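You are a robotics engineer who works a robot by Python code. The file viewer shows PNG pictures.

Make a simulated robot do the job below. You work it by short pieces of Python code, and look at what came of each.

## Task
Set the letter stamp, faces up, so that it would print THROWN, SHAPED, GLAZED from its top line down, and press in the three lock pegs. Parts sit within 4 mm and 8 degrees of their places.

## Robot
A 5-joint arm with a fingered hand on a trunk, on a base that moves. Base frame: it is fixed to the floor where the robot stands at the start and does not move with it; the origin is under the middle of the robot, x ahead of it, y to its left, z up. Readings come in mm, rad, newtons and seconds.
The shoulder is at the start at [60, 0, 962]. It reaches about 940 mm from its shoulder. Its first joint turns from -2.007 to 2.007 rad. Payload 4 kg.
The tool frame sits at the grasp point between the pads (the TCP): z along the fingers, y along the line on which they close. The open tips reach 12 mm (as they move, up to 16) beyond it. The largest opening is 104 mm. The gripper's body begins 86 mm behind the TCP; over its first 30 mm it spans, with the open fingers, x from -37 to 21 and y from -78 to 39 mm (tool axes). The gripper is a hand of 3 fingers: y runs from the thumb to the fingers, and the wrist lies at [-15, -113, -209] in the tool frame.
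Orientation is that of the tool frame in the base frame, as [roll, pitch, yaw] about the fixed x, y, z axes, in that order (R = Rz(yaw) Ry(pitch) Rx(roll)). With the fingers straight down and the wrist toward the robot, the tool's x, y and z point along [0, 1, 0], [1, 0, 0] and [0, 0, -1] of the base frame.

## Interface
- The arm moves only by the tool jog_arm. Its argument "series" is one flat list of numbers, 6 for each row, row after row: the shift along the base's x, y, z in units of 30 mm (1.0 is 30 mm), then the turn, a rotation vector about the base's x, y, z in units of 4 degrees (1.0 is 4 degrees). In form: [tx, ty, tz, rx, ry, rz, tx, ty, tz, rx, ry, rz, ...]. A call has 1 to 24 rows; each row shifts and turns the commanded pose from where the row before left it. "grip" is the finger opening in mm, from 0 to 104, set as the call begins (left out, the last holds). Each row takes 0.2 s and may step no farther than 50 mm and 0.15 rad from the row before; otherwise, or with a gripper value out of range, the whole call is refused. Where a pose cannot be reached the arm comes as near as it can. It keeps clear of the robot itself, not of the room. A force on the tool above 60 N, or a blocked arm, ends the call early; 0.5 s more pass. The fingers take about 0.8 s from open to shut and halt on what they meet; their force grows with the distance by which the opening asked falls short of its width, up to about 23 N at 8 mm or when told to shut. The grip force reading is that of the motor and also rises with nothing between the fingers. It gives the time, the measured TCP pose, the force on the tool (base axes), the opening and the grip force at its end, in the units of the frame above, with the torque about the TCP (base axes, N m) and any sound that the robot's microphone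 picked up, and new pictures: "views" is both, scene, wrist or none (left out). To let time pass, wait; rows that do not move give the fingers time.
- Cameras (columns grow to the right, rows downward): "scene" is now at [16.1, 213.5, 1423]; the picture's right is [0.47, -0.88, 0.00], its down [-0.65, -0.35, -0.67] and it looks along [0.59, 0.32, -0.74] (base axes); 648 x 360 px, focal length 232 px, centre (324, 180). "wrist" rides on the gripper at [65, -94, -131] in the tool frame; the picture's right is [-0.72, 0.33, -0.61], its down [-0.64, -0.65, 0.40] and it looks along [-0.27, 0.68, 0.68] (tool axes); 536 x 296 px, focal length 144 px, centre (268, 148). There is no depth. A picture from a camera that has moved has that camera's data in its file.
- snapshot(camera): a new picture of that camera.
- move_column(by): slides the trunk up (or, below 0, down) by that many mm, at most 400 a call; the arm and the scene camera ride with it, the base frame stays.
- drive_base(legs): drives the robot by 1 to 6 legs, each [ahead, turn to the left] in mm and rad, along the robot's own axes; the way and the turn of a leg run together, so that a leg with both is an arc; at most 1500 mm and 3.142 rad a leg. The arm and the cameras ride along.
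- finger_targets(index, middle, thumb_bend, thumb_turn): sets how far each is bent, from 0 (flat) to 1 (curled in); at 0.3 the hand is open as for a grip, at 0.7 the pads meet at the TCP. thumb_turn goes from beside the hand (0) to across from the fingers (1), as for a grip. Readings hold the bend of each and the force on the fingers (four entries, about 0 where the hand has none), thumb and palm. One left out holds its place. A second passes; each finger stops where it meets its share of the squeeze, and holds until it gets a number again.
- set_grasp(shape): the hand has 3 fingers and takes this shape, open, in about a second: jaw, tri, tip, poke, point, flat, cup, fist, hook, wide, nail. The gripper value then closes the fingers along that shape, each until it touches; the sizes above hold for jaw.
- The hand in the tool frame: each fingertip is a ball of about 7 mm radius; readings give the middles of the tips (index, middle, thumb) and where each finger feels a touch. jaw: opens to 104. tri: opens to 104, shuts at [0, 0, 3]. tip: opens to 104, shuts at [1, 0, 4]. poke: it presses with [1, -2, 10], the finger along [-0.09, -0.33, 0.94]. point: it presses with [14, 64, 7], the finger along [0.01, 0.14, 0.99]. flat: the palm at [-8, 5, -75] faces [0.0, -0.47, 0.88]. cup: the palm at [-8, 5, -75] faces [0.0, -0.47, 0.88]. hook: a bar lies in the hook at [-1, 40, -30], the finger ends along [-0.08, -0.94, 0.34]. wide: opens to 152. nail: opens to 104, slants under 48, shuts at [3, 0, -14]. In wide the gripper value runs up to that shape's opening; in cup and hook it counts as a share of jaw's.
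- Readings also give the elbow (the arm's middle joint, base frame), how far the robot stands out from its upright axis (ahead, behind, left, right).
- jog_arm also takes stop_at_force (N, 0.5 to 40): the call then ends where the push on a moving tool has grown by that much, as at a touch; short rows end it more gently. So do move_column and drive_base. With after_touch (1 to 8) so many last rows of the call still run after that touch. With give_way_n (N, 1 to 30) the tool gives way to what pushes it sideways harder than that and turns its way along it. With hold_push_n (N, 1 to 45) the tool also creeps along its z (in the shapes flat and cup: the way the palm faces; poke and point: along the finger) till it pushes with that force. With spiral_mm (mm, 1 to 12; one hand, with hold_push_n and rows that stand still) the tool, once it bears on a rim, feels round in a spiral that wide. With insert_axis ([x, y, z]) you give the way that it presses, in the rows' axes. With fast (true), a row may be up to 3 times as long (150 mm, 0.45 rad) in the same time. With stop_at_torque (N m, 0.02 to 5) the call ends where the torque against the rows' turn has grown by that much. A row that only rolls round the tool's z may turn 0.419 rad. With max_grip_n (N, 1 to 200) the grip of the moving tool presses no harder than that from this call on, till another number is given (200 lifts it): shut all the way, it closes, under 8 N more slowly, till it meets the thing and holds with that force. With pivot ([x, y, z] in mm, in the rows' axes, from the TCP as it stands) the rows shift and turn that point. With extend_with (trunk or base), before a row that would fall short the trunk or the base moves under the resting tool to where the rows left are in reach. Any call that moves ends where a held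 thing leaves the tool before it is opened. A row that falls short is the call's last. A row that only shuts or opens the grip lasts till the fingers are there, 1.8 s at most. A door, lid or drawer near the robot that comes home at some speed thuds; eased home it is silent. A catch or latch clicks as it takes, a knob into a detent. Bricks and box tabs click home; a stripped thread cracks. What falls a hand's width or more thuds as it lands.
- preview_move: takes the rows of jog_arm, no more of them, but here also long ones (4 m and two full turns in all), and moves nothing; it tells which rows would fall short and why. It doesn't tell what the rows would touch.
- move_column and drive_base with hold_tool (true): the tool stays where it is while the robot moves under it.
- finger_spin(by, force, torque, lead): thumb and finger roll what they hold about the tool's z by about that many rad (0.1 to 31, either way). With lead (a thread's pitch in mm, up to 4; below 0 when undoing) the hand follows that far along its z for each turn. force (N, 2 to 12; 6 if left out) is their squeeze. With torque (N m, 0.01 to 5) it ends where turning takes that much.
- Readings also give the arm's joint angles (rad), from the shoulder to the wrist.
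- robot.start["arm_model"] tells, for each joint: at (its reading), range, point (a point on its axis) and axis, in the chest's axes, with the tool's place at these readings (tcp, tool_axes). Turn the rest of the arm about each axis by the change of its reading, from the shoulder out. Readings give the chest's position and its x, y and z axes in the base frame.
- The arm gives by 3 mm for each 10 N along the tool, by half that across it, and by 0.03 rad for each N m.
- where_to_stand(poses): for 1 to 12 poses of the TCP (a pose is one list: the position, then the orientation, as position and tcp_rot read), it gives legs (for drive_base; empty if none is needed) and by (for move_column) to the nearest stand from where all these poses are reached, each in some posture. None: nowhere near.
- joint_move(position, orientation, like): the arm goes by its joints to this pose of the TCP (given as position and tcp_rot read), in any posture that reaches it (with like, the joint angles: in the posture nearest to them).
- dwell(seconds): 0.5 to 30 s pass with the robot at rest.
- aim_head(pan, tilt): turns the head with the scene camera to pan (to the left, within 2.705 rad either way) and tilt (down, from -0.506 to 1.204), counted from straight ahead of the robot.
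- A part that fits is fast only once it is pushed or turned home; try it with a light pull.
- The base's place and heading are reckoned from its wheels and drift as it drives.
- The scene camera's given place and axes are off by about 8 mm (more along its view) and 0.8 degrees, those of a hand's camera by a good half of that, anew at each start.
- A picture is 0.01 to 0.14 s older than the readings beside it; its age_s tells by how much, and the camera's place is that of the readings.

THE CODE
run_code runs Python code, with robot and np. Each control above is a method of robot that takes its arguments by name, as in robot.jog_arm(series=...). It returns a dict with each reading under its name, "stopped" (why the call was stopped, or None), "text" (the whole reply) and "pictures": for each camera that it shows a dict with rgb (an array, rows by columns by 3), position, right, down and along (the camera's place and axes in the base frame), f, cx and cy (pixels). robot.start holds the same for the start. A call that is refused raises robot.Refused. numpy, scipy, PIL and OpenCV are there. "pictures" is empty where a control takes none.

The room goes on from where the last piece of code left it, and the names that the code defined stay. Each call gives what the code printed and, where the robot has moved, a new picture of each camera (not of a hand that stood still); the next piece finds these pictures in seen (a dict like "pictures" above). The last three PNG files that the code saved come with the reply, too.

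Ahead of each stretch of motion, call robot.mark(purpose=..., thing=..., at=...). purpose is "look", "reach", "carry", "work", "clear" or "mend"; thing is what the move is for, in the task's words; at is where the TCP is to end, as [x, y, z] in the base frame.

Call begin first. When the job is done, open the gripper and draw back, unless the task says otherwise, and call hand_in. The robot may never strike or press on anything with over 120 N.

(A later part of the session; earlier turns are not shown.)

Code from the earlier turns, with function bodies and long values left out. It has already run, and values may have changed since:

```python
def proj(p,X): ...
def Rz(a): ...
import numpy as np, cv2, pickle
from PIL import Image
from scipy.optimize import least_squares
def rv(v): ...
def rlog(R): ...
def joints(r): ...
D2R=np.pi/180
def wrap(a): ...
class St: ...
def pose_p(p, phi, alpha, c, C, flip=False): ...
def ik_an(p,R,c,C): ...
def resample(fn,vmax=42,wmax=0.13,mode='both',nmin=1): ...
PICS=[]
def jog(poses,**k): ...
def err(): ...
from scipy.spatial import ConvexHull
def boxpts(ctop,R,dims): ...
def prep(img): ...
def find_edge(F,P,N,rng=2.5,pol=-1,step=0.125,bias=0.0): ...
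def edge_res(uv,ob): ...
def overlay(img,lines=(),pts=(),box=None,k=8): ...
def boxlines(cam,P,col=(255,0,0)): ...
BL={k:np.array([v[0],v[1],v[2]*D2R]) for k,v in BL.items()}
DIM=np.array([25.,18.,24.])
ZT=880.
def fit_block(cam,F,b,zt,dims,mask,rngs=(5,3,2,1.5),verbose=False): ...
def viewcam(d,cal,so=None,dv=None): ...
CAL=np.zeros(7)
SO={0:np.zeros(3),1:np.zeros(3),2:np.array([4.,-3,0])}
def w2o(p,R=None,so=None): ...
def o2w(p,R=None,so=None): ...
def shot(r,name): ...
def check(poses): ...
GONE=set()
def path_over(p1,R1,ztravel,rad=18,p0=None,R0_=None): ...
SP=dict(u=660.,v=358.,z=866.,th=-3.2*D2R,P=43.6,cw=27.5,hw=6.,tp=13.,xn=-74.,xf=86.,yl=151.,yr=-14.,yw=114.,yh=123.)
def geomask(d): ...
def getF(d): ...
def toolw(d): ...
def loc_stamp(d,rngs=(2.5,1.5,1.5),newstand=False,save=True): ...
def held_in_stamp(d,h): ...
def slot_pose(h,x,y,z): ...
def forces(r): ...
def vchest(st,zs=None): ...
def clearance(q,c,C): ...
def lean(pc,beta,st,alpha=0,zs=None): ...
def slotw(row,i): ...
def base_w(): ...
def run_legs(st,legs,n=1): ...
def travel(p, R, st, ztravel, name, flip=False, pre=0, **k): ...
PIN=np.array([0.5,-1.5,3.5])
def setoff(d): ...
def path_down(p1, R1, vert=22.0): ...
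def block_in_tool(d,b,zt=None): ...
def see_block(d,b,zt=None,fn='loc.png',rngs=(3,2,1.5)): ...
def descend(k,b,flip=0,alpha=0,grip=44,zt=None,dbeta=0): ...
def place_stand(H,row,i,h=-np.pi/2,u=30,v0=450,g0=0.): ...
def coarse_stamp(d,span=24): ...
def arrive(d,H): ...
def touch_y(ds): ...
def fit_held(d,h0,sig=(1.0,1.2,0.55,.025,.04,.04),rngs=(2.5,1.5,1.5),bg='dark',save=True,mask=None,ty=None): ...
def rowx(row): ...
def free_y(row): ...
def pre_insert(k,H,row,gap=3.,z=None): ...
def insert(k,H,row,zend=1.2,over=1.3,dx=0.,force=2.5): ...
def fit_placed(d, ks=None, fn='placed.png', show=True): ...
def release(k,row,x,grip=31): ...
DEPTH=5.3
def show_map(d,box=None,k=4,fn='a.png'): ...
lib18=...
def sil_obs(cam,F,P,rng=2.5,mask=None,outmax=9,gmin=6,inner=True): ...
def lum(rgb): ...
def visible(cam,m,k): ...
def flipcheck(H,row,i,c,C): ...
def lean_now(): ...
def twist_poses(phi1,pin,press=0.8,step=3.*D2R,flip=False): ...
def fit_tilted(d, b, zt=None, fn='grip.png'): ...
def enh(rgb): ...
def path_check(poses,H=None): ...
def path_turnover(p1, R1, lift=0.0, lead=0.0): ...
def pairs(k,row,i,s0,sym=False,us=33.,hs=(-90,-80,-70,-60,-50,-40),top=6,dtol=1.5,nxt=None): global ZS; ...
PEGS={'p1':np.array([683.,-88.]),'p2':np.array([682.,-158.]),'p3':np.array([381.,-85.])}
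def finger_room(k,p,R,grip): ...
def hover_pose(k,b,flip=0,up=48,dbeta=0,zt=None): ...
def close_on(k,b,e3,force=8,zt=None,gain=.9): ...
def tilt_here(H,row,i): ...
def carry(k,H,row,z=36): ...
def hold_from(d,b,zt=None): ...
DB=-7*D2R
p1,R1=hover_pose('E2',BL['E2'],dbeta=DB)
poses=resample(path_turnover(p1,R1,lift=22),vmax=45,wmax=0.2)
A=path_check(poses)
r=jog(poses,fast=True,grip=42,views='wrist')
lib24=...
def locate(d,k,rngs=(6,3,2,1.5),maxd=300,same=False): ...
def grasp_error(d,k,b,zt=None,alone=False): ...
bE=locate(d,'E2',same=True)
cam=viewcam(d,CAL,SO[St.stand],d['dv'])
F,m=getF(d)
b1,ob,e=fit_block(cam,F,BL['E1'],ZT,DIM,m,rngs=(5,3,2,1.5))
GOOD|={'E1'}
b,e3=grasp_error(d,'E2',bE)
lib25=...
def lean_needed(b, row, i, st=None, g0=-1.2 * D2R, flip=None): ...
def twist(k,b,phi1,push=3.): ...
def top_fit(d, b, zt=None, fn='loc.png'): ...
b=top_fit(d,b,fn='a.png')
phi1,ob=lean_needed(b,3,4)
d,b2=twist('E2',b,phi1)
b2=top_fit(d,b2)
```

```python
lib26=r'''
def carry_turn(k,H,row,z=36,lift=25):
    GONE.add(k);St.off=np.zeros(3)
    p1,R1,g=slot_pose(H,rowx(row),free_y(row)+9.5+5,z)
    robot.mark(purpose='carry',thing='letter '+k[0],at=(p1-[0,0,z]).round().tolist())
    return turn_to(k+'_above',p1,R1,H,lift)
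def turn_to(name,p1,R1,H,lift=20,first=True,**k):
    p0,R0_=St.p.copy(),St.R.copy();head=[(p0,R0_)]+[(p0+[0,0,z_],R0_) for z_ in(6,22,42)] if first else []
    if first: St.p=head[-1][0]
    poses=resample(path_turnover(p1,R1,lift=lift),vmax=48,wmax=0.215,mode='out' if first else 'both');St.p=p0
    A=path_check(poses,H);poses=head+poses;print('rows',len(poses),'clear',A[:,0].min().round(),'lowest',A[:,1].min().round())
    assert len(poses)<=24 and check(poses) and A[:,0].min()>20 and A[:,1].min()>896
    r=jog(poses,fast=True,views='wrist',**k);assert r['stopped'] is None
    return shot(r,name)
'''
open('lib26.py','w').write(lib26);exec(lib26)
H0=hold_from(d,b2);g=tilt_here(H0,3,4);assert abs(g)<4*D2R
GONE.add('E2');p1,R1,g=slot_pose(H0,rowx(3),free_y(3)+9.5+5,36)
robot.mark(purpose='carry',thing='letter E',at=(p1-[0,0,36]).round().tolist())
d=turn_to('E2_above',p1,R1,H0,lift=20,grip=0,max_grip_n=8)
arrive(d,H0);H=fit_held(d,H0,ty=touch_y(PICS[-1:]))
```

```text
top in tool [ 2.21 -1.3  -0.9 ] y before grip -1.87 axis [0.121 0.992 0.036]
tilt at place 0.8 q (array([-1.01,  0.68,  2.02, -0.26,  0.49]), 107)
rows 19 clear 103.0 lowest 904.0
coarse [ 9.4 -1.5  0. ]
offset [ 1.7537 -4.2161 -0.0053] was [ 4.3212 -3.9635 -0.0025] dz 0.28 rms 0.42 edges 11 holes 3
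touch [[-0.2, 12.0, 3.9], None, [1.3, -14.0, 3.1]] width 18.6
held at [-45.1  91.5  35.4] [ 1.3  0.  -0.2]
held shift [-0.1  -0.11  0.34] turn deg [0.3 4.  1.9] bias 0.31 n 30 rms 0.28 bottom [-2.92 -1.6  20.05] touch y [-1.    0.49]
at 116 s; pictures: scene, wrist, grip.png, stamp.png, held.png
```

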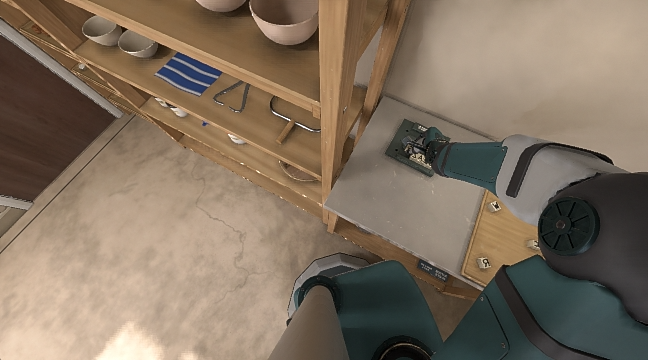

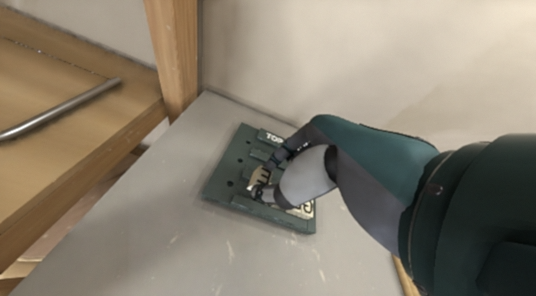

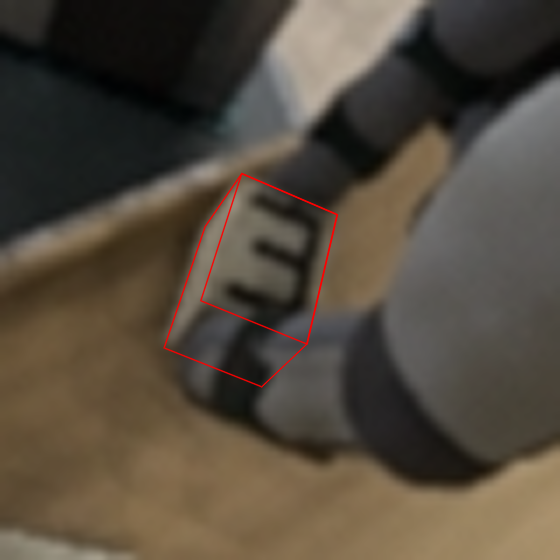

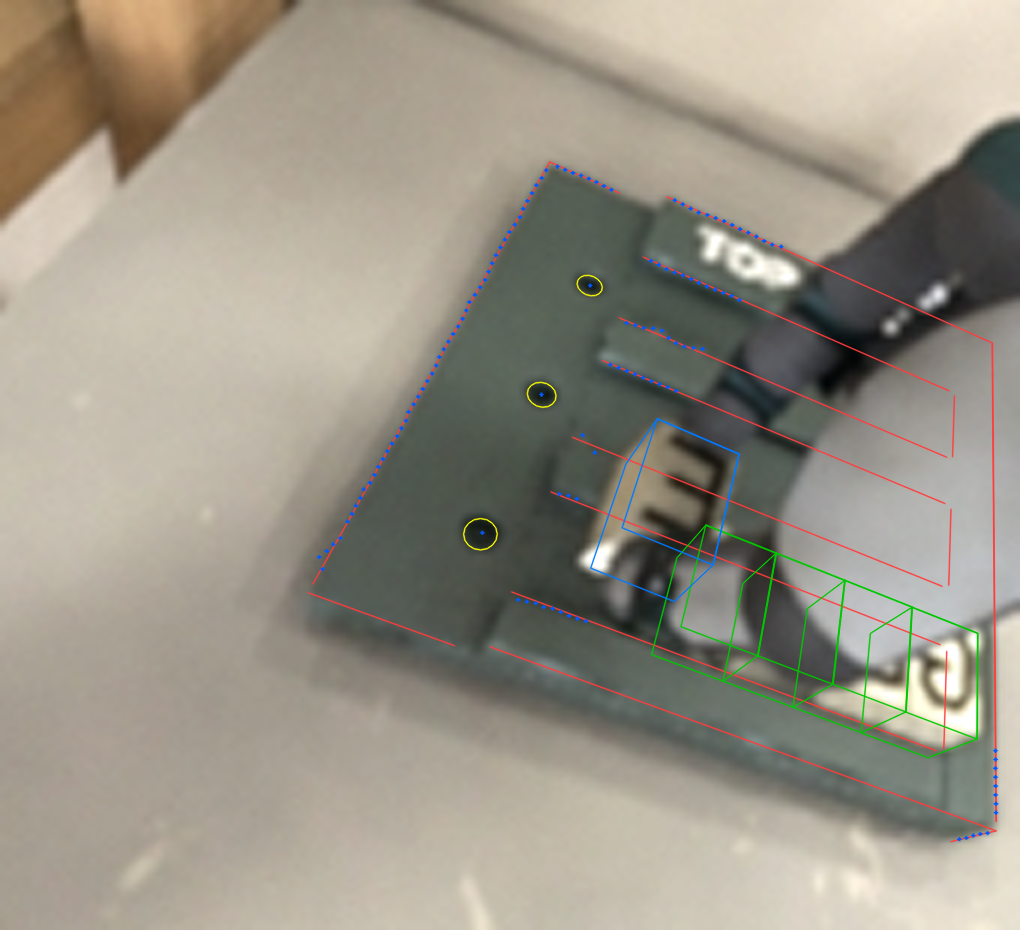

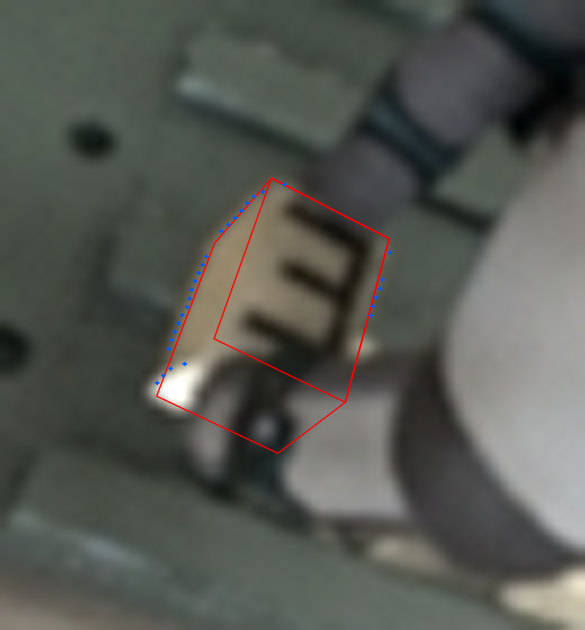

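```python
Hm=((H[0]+H0[0])/2,rv(.5*rlog(H[1]@H0[1].T))@H0[1])
d=pre_insert('E2',Hm,3)
H=fit_held(d,H0,ty=touch_y(PICS[-2:]));print(held_in_stamp(d,H))
```

```text
read-cmd [ 0.4 -0.2 -0.5] [-0.0007  0.0017 -0.0033] fk-cmd [-0.2 -1.2 -0.3] [-0.0014  0.0019 -0.0015]
offset [ 2.3752 -3.7177 -0.0052] was [ 1.7537 -4.2161 -0.0053] dz 0.14 rms 0.33 edges 10 holes 3
held at [-43.4  89.9  10.4] [ 2.3  0.1 -0.1] aim -43.8 88.3 F [ 0.57 -0.19 -0.3 ] [[0.0, 12.5, 4.1], None, [1.1, -14.0, 2.8]]
held shift [0.2  0.26 0.3 ] turn deg [-0.5  0.8  2.2] bias 0.23 n 17 rms 0.24 bottom [-3.52 -1.06 19.77] touch y [-0.88  0.38]
(array([-43.03333668,  89.74507405,  10.30198785]), array([ 1.06669962,  0.02997575, -1.5073325 ]))
at 117 s; pictures: scene, wrist, stamp.png, held.png
```

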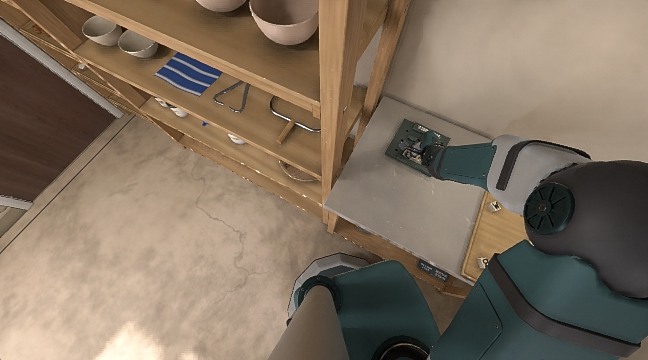

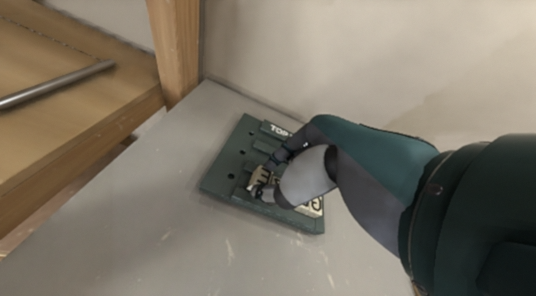

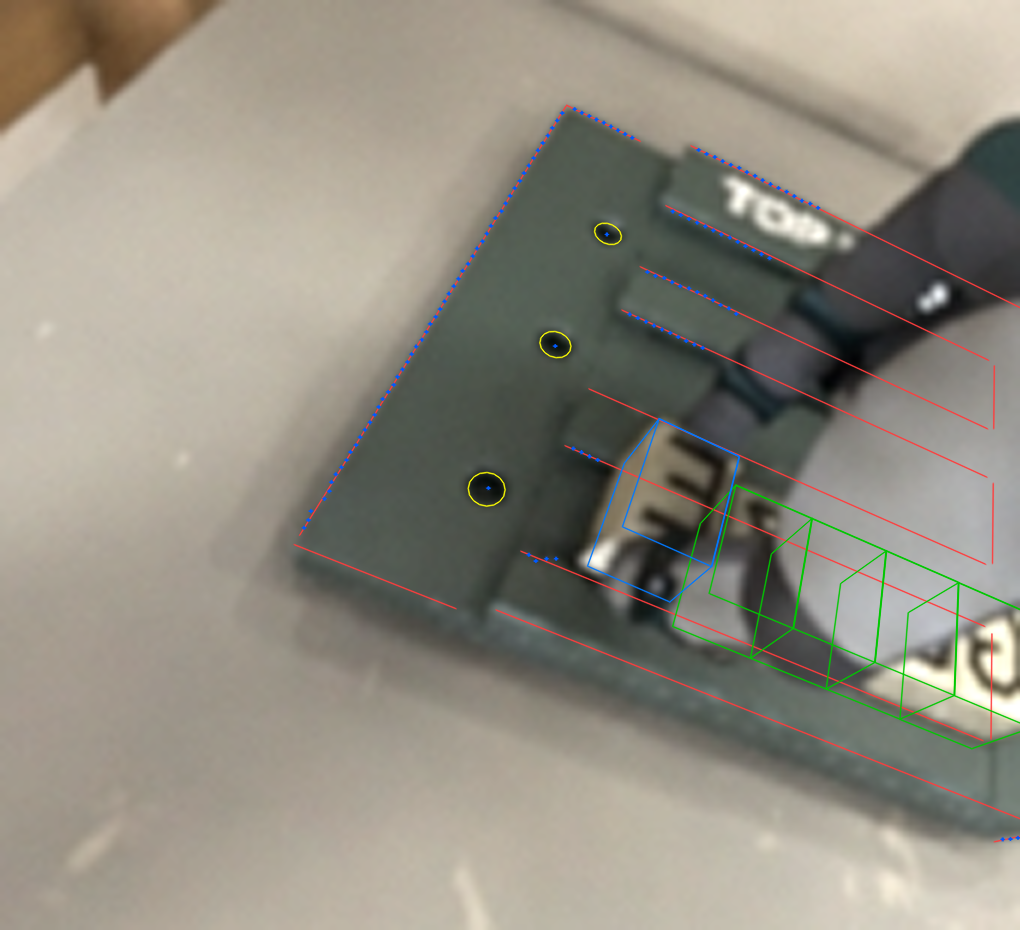

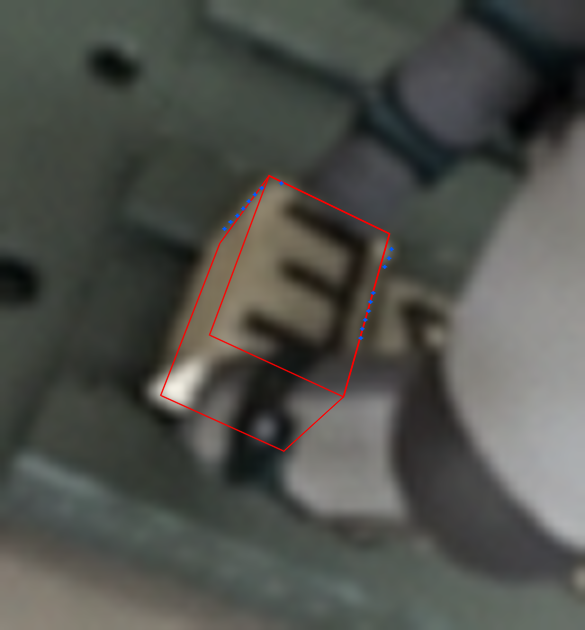

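```python
lib18=lib18.replace("if w<3.0: continue","if w<3.0 and outmax is not None and outmax<50: continue");open('lib18.py','w').write(lib18);exec(lib18)
H=fit_held(d,H0,ty=touch_y(PICS[-2:]));print(held_in_stamp(d,H))
d,x=insert('E2',H,3,dx=1.6,over=1.3)
```

```text
held shift [0.17 0.04 0.6 ] turn deg [0.4 3.5 2.5] bias 0.27 n 32 rms 0.28 bottom [-2.8  -1.55 20.27] touch y [-0.88  0.38]
(array([-43.42931474,  90.62193528,  10.04134114]), array([ 3.78246991,  0.72772906, -1.46696459]))
!! stopped in row 5: the force on the tool changed by as much as was asked; the commanded pose now lies on the row's line, as far along as the tool got ["stopped in row 5: the force on the tool changed by as much as was asked; the commanded pose now lies on the row's line, as far along as the tool got"]
offset [ 1.1504 -3.5057 -0.0065] was [ 2.3752 -3.7177 -0.0052] dz -0.78 rms 0.39 edges 10 holes 3
rows 7 held at [-41.7  89.7   2.9] [ 2.7 -0.2 -0. ] aim -42.2 86.2 F [-0.66 -0.09 -0.2 ] [8.4, 0.1, 0.0, 0.0, 9.0, 0.1] [[0.0, 12.0, 4.6], None, [0.7, -14.5, 2.4]]
at 119 s; pictures: scene, wrist, held.png, stamp.png
```

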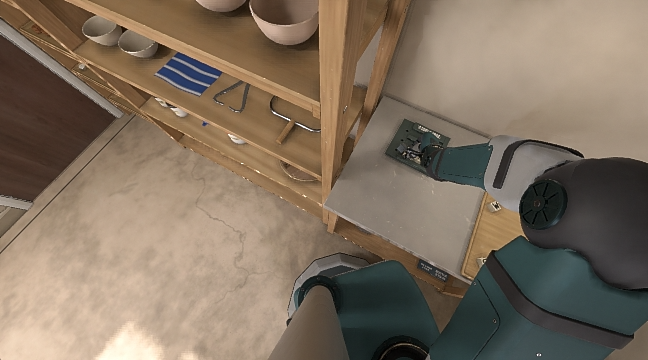

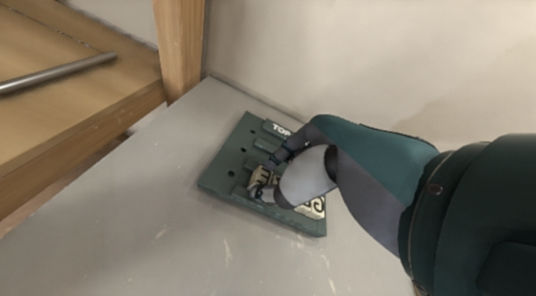

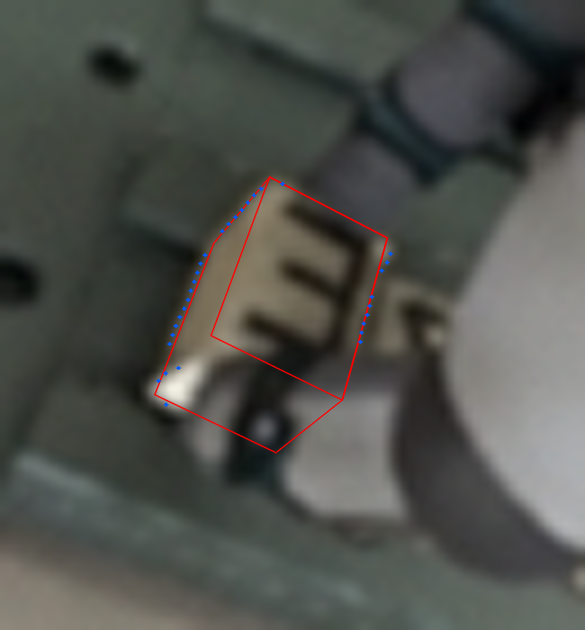

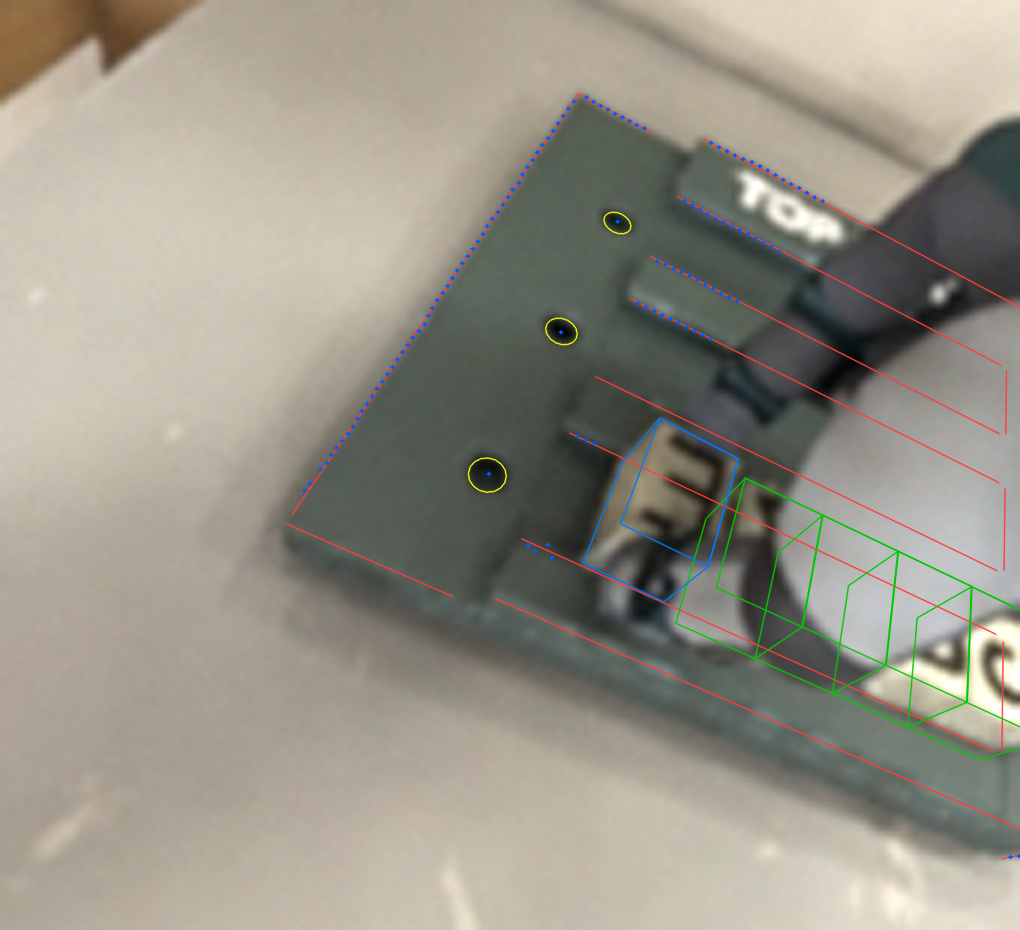

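```python
def slide(k,H,row,over=1.3,dx=0.,dz=0.,force=2.5):
    d=PICS[-1];x,e=held_in_stamp(d,H);y1=free_y(row)+DIM[1]/2+(21*max(e[0],0)*D2R if free_y(row)>0 else 0)
    n=max(2,int(np.ceil((x[1]-y1+over)/1.5)))
    way=[(x[0]+dx,y,x[2]+dz) for y in np.linspace(x[1],y1-over,n+1)[1:]]
    r=jog([slot_pose(H,*w)[:2] for w in way],stop_at_force=force,views='wrist')
    d=shot(r,k+'_in');d['held']=H;loc_stamp(d);x,e=held_in_stamp(d,H)
    print('rows',len(way),'held at',x.round(1),e.round(1),'aim',round(y1,1),'F',forces(r),r['finger forces'],r.get('touch'))
    return d,x
d,x=slide('E2',H,3,dx=-.4,dz=-.3)
```

```text
offset [ 1.8437 -3.9203 -0.0052] was [ 1.1504 -3.5057 -0.0065] dz -0.22 rms 0.41 edges 11 holes 3
rows 4 held at [-41.7  84.9   1.4] [ 2.4 -0.2 -0.1] aim 86.3 F [ 0.01  1.58 -0.5 ] [8.4, 0.0, 0.0, 0.0, 9.0, 0.0] [[-0.3, 11.9, 3.2], None, [1.4, -15.6, 2.8]]
at 120 s; pictures: scene, wrist, stamp.png
```

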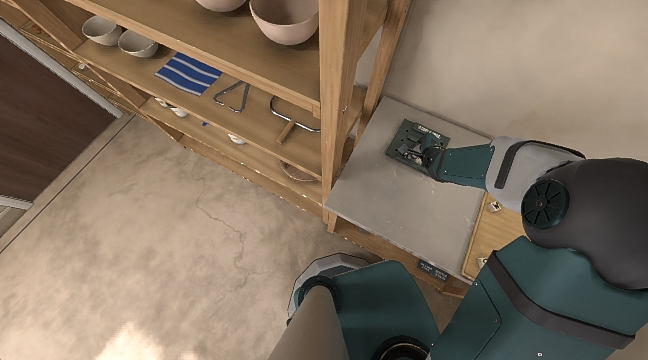

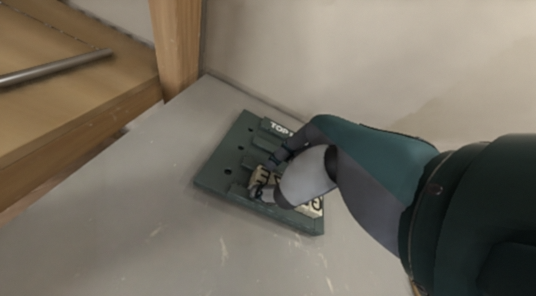

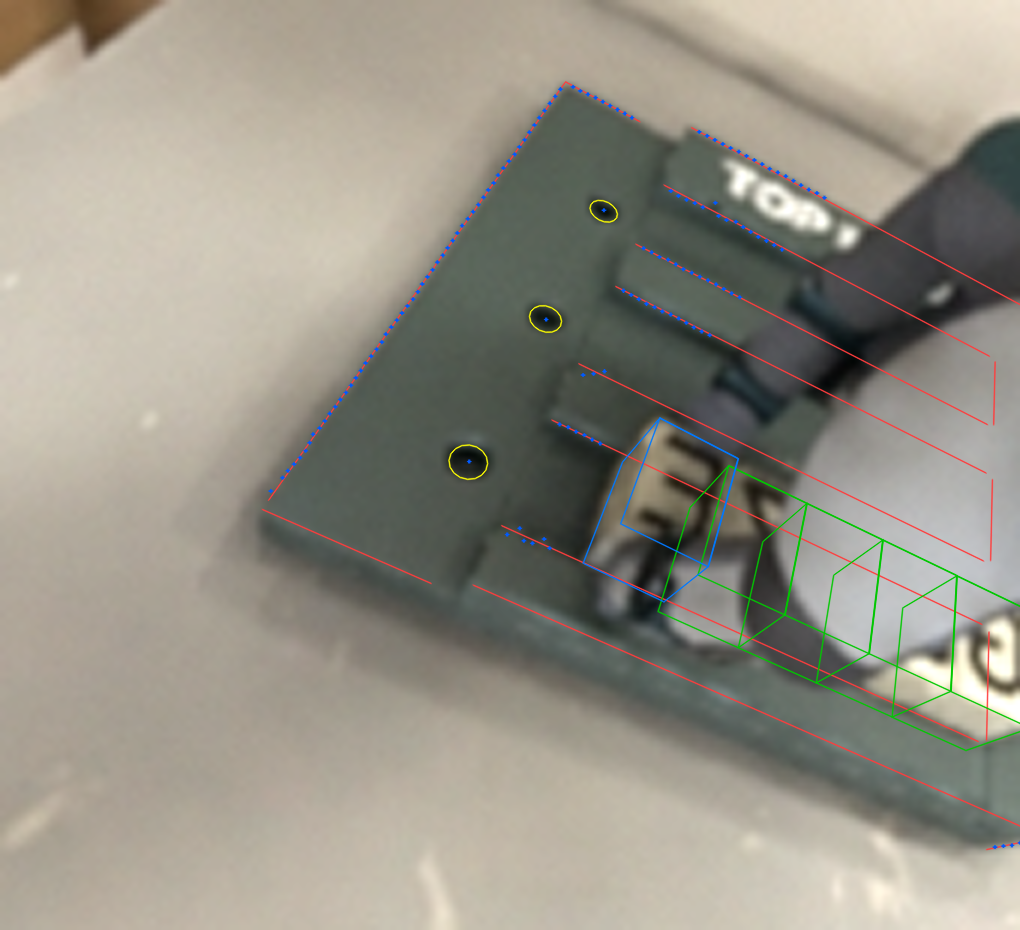

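```python
d=release('E2',3,x)
ZS=St.c[2];b=BL['D1']
def both(st,pc,beta,row,i,fl):
    c,C=vchest(st);o=[]
    for pc_,be in((pc,beta),(slotw(row,i),SP['th']+fl*np.pi)):
        e=lean(pc_,be,st)
        if e is None: o.append(None);continue
        p,R,ph=e;q=ik_an(p,R,c,C);q2=ik_an(p+[0,0,40],R,c,C)
        o.append((round(ph/D2R,1),None if q is None or q2 is None else (q.round(2).tolist(),q2[[2,3]].round(2).tolist(),round(clearance(q,c,C)))))
    print((np.array(st)/[1,1,D2R]).round(),o)
s0=base_w()
for dd in(0,-40,-80,-120):
    both(run_legs(s0,[[dd,0]])[-1],np.r_[b[:2],ZT-5],b[2]+np.pi,3,5,1)
for st in[(33,400,-47),(33,450,-47),(33,500,-60),(33,450,-60),(33,347,-30),(33,347,-20)]:
    both(np.array(st)*[1,1,D2R],np.r_[b[:2],ZT-5],b[2]+np.pi,3,5,1)
```

```text
{'stopped': None, 'time_s': 121.8, 'width': 27.6, 'wrist_force': [-0.5, -0.2, -0.8]}
offset [ 1.8497 -3.7656 -0.0055] was [ 1.8437 -3.9203 -0.0052] dz -0.43 rms 0.39 edges 11 holes 3
E2 at [-41.9  83.5] 0.3 n 29 was [-43.8  85.3]
[ 34. 345. -47.] [(-5.9, ([-0.29, 0.95, 1.39, 0.15, -0.17], [1.4, 0.21], 88)), (18.6, None)]
[  6. 375. -47.] [(-6.5, ([-0.28, 1.06, 1.18, 0.25, -0.19], [1.19, 0.31], 88)), (15.2, None)]
[-21. 404. -47.] [(-7.1, ([-0.26, 1.19, 0.9, 0.39, -0.2], [0.92, 0.44], 88)), (12.1, None)]
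[-49. 433. -47.] [(-7.7, ([-0.25, 1.45, 0.4, 0.64, -0.22], [0.45, 0.67], 88)), (9.4, None)]
[ 33. 400. -47.] [(-8.6, ([-0.24, 1.03, 1.24, 0.21, -0.25], [1.25, 0.27], 87)), (13.5, ([-1.07, 1.34, 0.61, 1.87, -2.76], [0.64, 1.91], 29))]
[ 33. 450. -47.] [(-11.0, ([-0.18, 1.11, 1.07, 0.29, -0.31], [1.09, 0.34], 86)), (9.0, ([-0.97, 1.25, 0.78, 1.77, -2.88], [0.8, 1.82], 30))]
[ 33. 500. -60.] [(-12.5, ([-0.38, 1.24, 0.81, 0.41, -0.35], [0.83, 0.46], 86)), (5.3, ([-1.11, 1.27, 0.74, 1.79, -2.99], [0.76, 1.83], 30))]
[ 33. 450. -60.] [(-10.2, ([-0.43, 1.13, 1.04, 0.31, -0.29], [1.05, 0.36], 87)), (9.6, ([-1.21, 1.33, 0.64, 1.85, -2.87], [0.66, 1.89], 29))]
[ 33. 347. -30.] [(-7.0, ([0.03, 0.95, 1.4, 0.14, -0.2], [1.41, 0.2], 88)), (17.5, ([-0.85, 1.4, 0.52, 1.93, -2.66], [0.57, 1.97], 18))]
[ 33. 347. -20.] [(-7.6, ([0.21, 0.95, 1.39, 0.14, -0.22], [1.41, 0.2], 88)), (16.7, ([-0.66, 1.33, 0.65, 1.86, -2.68], [0.68, 1.91], 20))]
at 122 s; pictures: scene, wrist, placed.png
```

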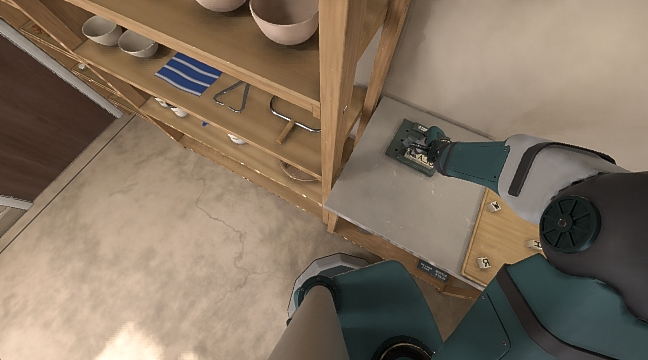

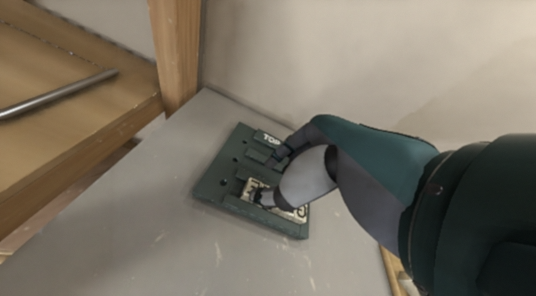

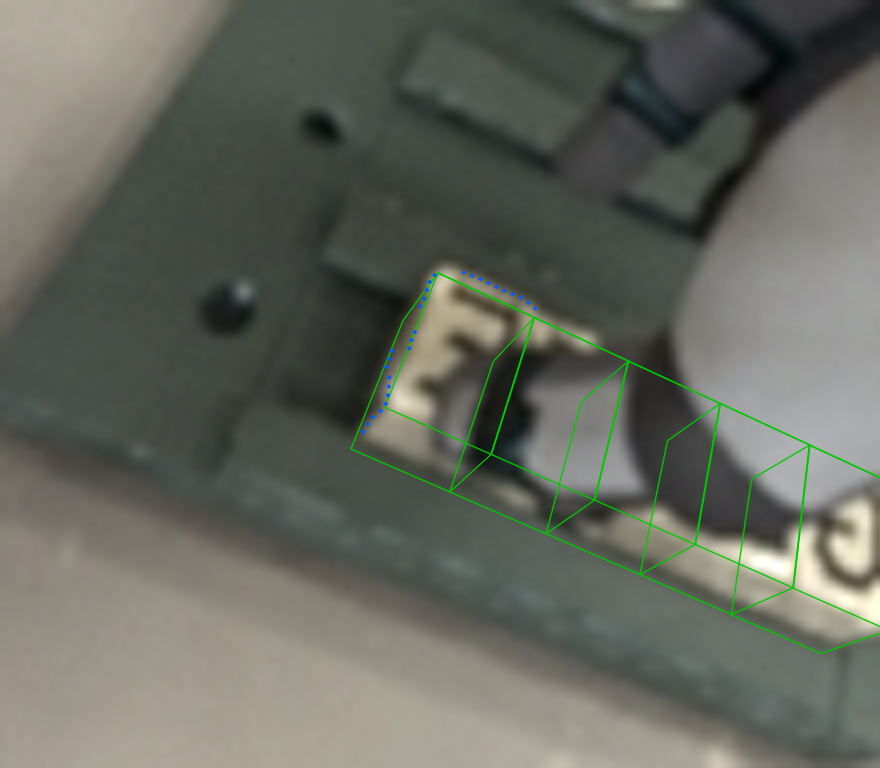

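```python
lib27=r'''
def to_hover(k,flip=0,dbeta=0,grip=None,zt=None):
    p1,R1=hover_pose(k,BL[k],flip,dbeta=dbeta,zt=zt)
    robot.mark(purpose='reach',thing='letter '+k[0],at=w2o(np.r_[BL[k][:2],ZT-1]).round().tolist())
    poses=resample(path_over(p1,R1,max(p1[2],St.p[2]),rad=8),vmax=46,wmax=.14);A=path_check(poses)
    print('rows',len(poses),'clear',A[:,0].min().round(),'lowest',A[:,1].min().round())
    assert check(poses) and A[:,0].min()>15 and A[:,1].min()>903
    r=jog(poses,views='wrist',**({} if grip is None else dict(grip=grip)));assert r['stopped'] is None
    d=shot(r,k+'_hover');b=locate(d,k,same=True);show_map(d,fn='map.png');return d,b
def room_twist(k,b,phi,zt=None):
    zt=ZT if zt is None else zt
    pc=w2o(np.r_[b[:2],zt-DEPTH]);R,be=pose_p(pc,phi,0,St.c,St.C);p,R=o2w(pc-R@PIN,R);print('room at lean',round(phi/D2R),finger_room(k,p,R,22))
'''
open('lib27.py','w').write(lib27);exec(lib27)
room_twist('D1',BL['D1'],19*D2R)
d,bD=to_hover('D1',flip=1,grip=42)
```

```text
room at lean 19 [(-1.0, 'p1'), (49.5, 'D2'), (58.5, 'P')]
lean -5.9 room {36: [(21.4, 'p1'), (43.1, 'D2'), (58.1, 'P')], 44: [(21.4, 'p1'), (40.8, 'D2'), (58.8, 'P')]}
rows 14 clear 88.0 lowest 917.0
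stand offset [ 3.0647 -3.4119 -0.0076] dz 0.44 bias 0.06 rms 0.27 ['P', 'T', 'D1', 'C', 'D2', 'H2']
D1 fit [675.8 -36.4] 155.9 n 70 rms 0.32 map [676.3 -36.2] 157.7
at 125 s; pictures: scene, wrist, loc.png, map.png
```

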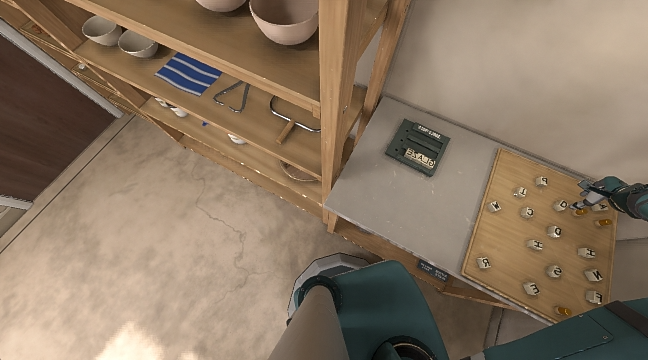

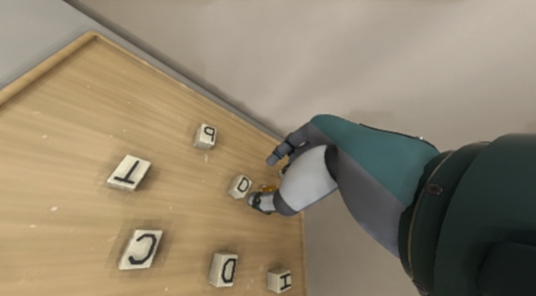

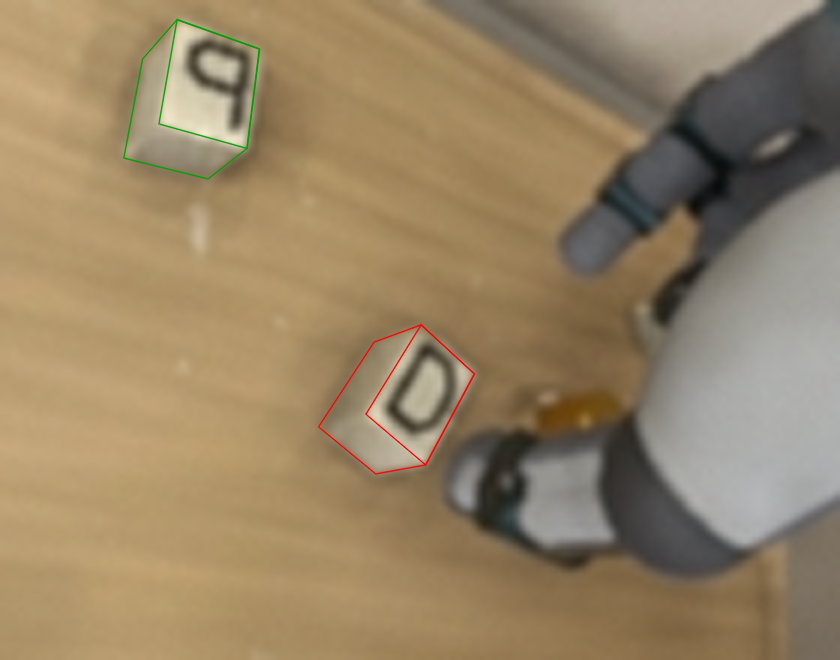

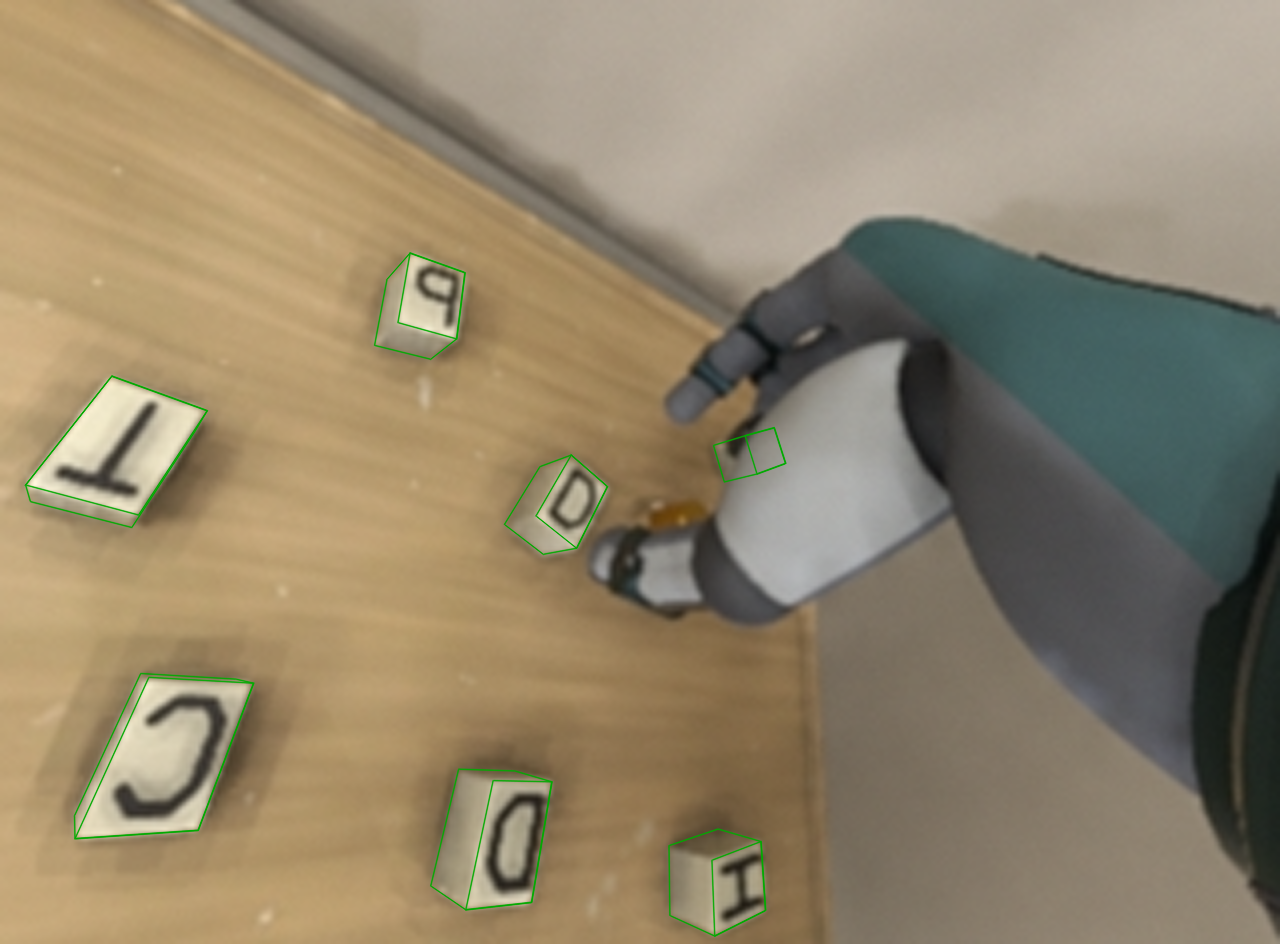

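```python
N={q['name']:q for q in PICS}
def camof(q): return viewcam(q,CAL,q.get('so',SO[q['stand']]),q['dv'])
tiles=[]
for nm,k in[('start','p1'),('start','p2'),('L_hover','p1'),('L_down','p2'),('G_hover','p3'),('E2_hover','p3'),('E2_down','p3'),('E2_twist','p3')]:
    q=N[nm];uv=proj(camof(q),np.r_[PEGS[k],880]);w=22 if k!='p3' or nm=='G_hover' else 44
    im=cv2.warpAffine(q['pics']['wrist']['rgb'],np.array([[1,0,w-uv[0]],[0,1,w-uv[1]]])*150/w,(300,300),flags=cv2.INTER_CUBIC);tiles.append(im)
Image.fromarray(np.vstack([np.hstack(tiles[:4]),np.hstack(tiles[4:])])).save('a.png')
```

```text
at 125 s; pictures: a.png
```

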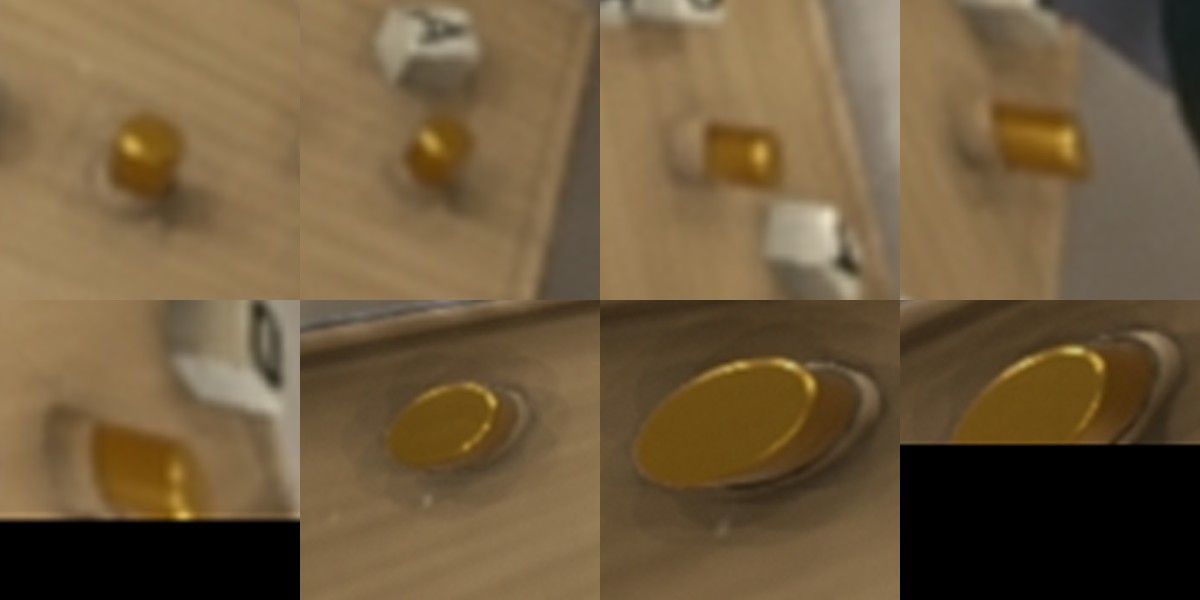

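```python
lib28=r'''
TH=np.linspace(0,2*np.pi,48,endpoint=False);CIRC=np.stack([np.cos(TH),np.sin(TH),0*TH],1)
def cylpts(top,rad,h,R=np.eye(3)): return np.r_[top+rad*CIRC@R.T,top+(rad*CIRC-[0,0,h])@R.T]
def gold(rgb):
    im=rgb.astype(float);return 0.62*im[...,0]-im[...,2]
def hull_sd(uv,X):
    eq=ConvexHull(uv).equations;return (X@eq[:,:2].T+eq[:,2]).max(1)
def cyl_obs(cam,F,P,rng,m=None,gmin=5):
    uv=proj(cam,P);h=ConvexHull(uv);V=uv[h.vertices];V=np.r_[V,V[:1]];L=np.r_[0,np.cumsum(np.linalg.norm(np.diff(V,axis=0),axis=1))]
    ss=np.arange(0,L[-1],1.0);Q=np.stack([np.interp(ss,L,V[:,i]) for i in(0,1)],1);eq=h.equations;Nn=eq[(Q@eq[:,:2].T+eq[:,2]).argmax(1),:2]
    ok=(Q[:,0]>5)&(Q[:,0]<531)&(Q[:,1]>5)&(Q[:,1]<291);Q,Nn=Q[ok],Nn[ok]
    if not len(Q): return Q
    X,g,ok=find_edge(F,Q,Nn,rng);ok&=g>gmin
    if m is not None: ok&=~m[np.clip(X[:,1].astype(int),0,295),np.clip(X[:,0].astype(int),0,535)]
    return X[ok]
def cyl_lines(cam,P,col=(255,0,0)):
    uv=proj(cam,P);V=uv[ConvexHull(uv).vertices];return [(V[i-1],V[i],col) for i in range(len(V))]+[(uv[i-1 if i else 47],uv[i],col) for i in range(48)]
'''
open('lib28.py','w').write(lib28);exec(lib28)
VW=[('start','p1'),('start','p2'),('turn0','p1'),('turn0','p2'),('swing1','p1'),('L_hover','p1'),('L_hover','p2'),('L_down','p1'),('L_down','p2'),('G_hover','p3'),('E2_hover','p3'),('E2_down','p3')]
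ks=['p1','p2','p3'];x=np.r_[8,19,889,PEGS['p1']+[-3,0],PEGS['p2']+[-4,2],PEGS['p3']]
FG={nm:prep(gold(N[nm]['pics']['wrist']['rgb'])) for nm,_ in VW};CM={nm:camof(N[nm]) for nm,_ in VW}
mkp=lambda x,k:cylpts(np.r_[x[3+2*ks.index(k):5+2*ks.index(k)],x[2]],x[0],x[1])
for rng in(7,5,3,2,1.5,1.5):
    ob=[cyl_obs(CM[nm],FG[nm],mkp(x,k),rng,geomask(N[nm])) for nm,k in VW]
    o=least_squares(lambda z:np.concatenate([hull_sd(proj(CM[nm],mkp(z,k)),X) for (nm,k),X in zip(VW,ob) if len(X)]),x,loss='soft_l1',f_scale=.4);x=o.x
print(x.round(2),np.sqrt(np.mean(o.fun**2)),[len(X) for X in ob])
tiles=[]
for (nm,k),X in list(zip(VW,ob))[::1]:
    if nm=='turn0' or nm=='swing1': continue
    q=N[nm];uv=proj(CM[nm],mkp(x,k)).mean(0);w=20 if nm[0]!='E' else 40
    im=overlay(q['pics']['wrist']['rgb'],cyl_lines(CM[nm],mkp(x,k)),[],(uv[0]-w,uv[1]-w,uv[0]+w,uv[1]+w),160//w);t=np.zeros((320,320,3),np.uint8);t[:im.shape[0],:im.shape[1]]=im[:320,:320];tiles.append(t)
Image.fromarray(np.vstack([np.hstack(tiles[i:i+3]) for i in(0,3,6)])).save('a.png')
PEGD=x[:3].copy()
for i,k in enumerate(ks): PEGS[k]=x[3+2*i:5+2*i].copy()
```

```text
[   7.86   18.32  888.77  679.87  -88.83  679.86 -155.56  377.1   -84.6 ] 0.5256450231563026 [36, 31, 36, 31, 0, 37, 41, 14, 45, 29, 77, 133]
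at 125 s; pictures: a.png
```

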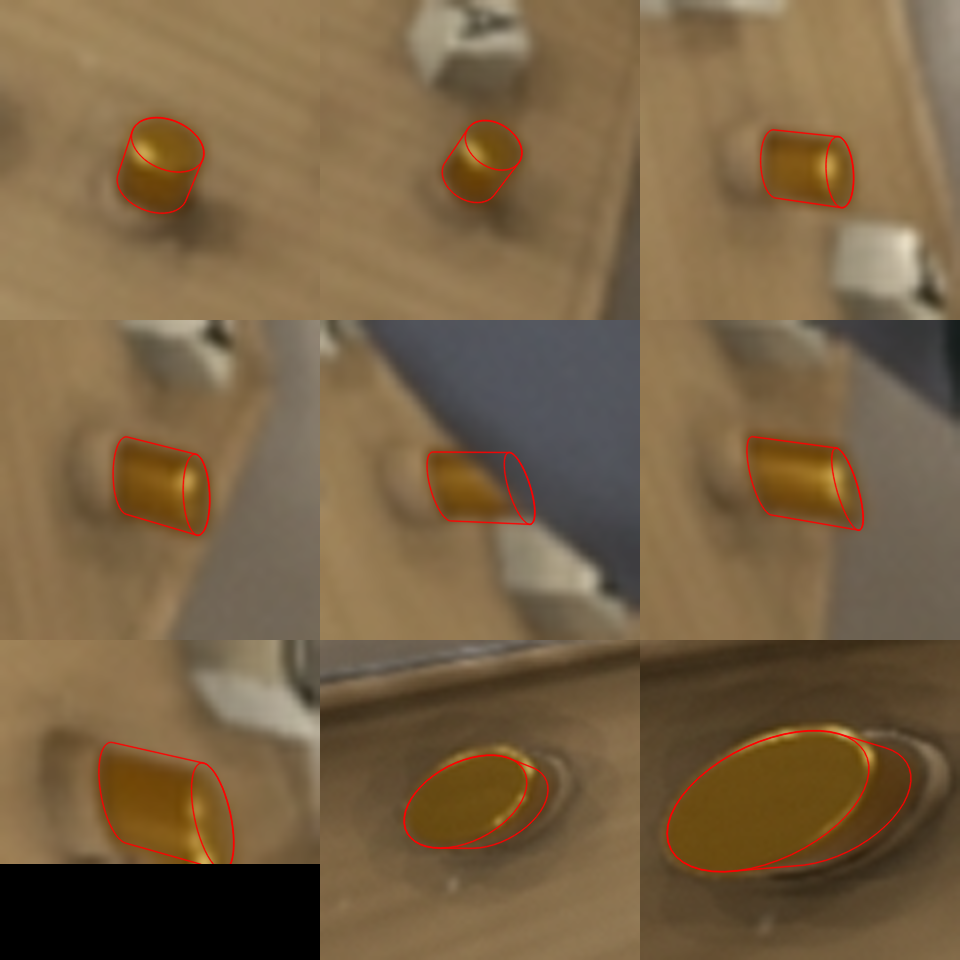

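```python
import os,glob,re
fs=sorted(glob.glob('lib*.py'),key=lambda s:int(re.findall(r'\d+',s)[0]))
import inspect
print(os.getcwd())
def cat(ids,fn):
    open(fn,'w').write('\n'.join('#### lib %d'%i+open(f'lib{i}.py').read() for i in ids))
cat([1,2,3,4,5],'a.txt');cat([12,13,14,18,19,20,21,22],'b.txt')
print(os.path.getsize('a.txt'),os.path.getsize('b.txt'))
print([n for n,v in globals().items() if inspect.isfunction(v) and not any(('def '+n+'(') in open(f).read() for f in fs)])
```

```text
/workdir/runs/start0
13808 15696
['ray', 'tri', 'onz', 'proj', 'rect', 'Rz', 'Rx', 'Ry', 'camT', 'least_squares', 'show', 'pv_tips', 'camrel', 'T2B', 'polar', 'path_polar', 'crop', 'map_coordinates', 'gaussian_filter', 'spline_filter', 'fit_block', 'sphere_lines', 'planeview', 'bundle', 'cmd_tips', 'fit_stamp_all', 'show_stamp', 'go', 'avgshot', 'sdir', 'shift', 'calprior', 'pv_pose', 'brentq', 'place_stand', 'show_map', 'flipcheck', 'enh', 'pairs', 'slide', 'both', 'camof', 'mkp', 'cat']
at 125 s; pictures: none, as the robot has not moved
```

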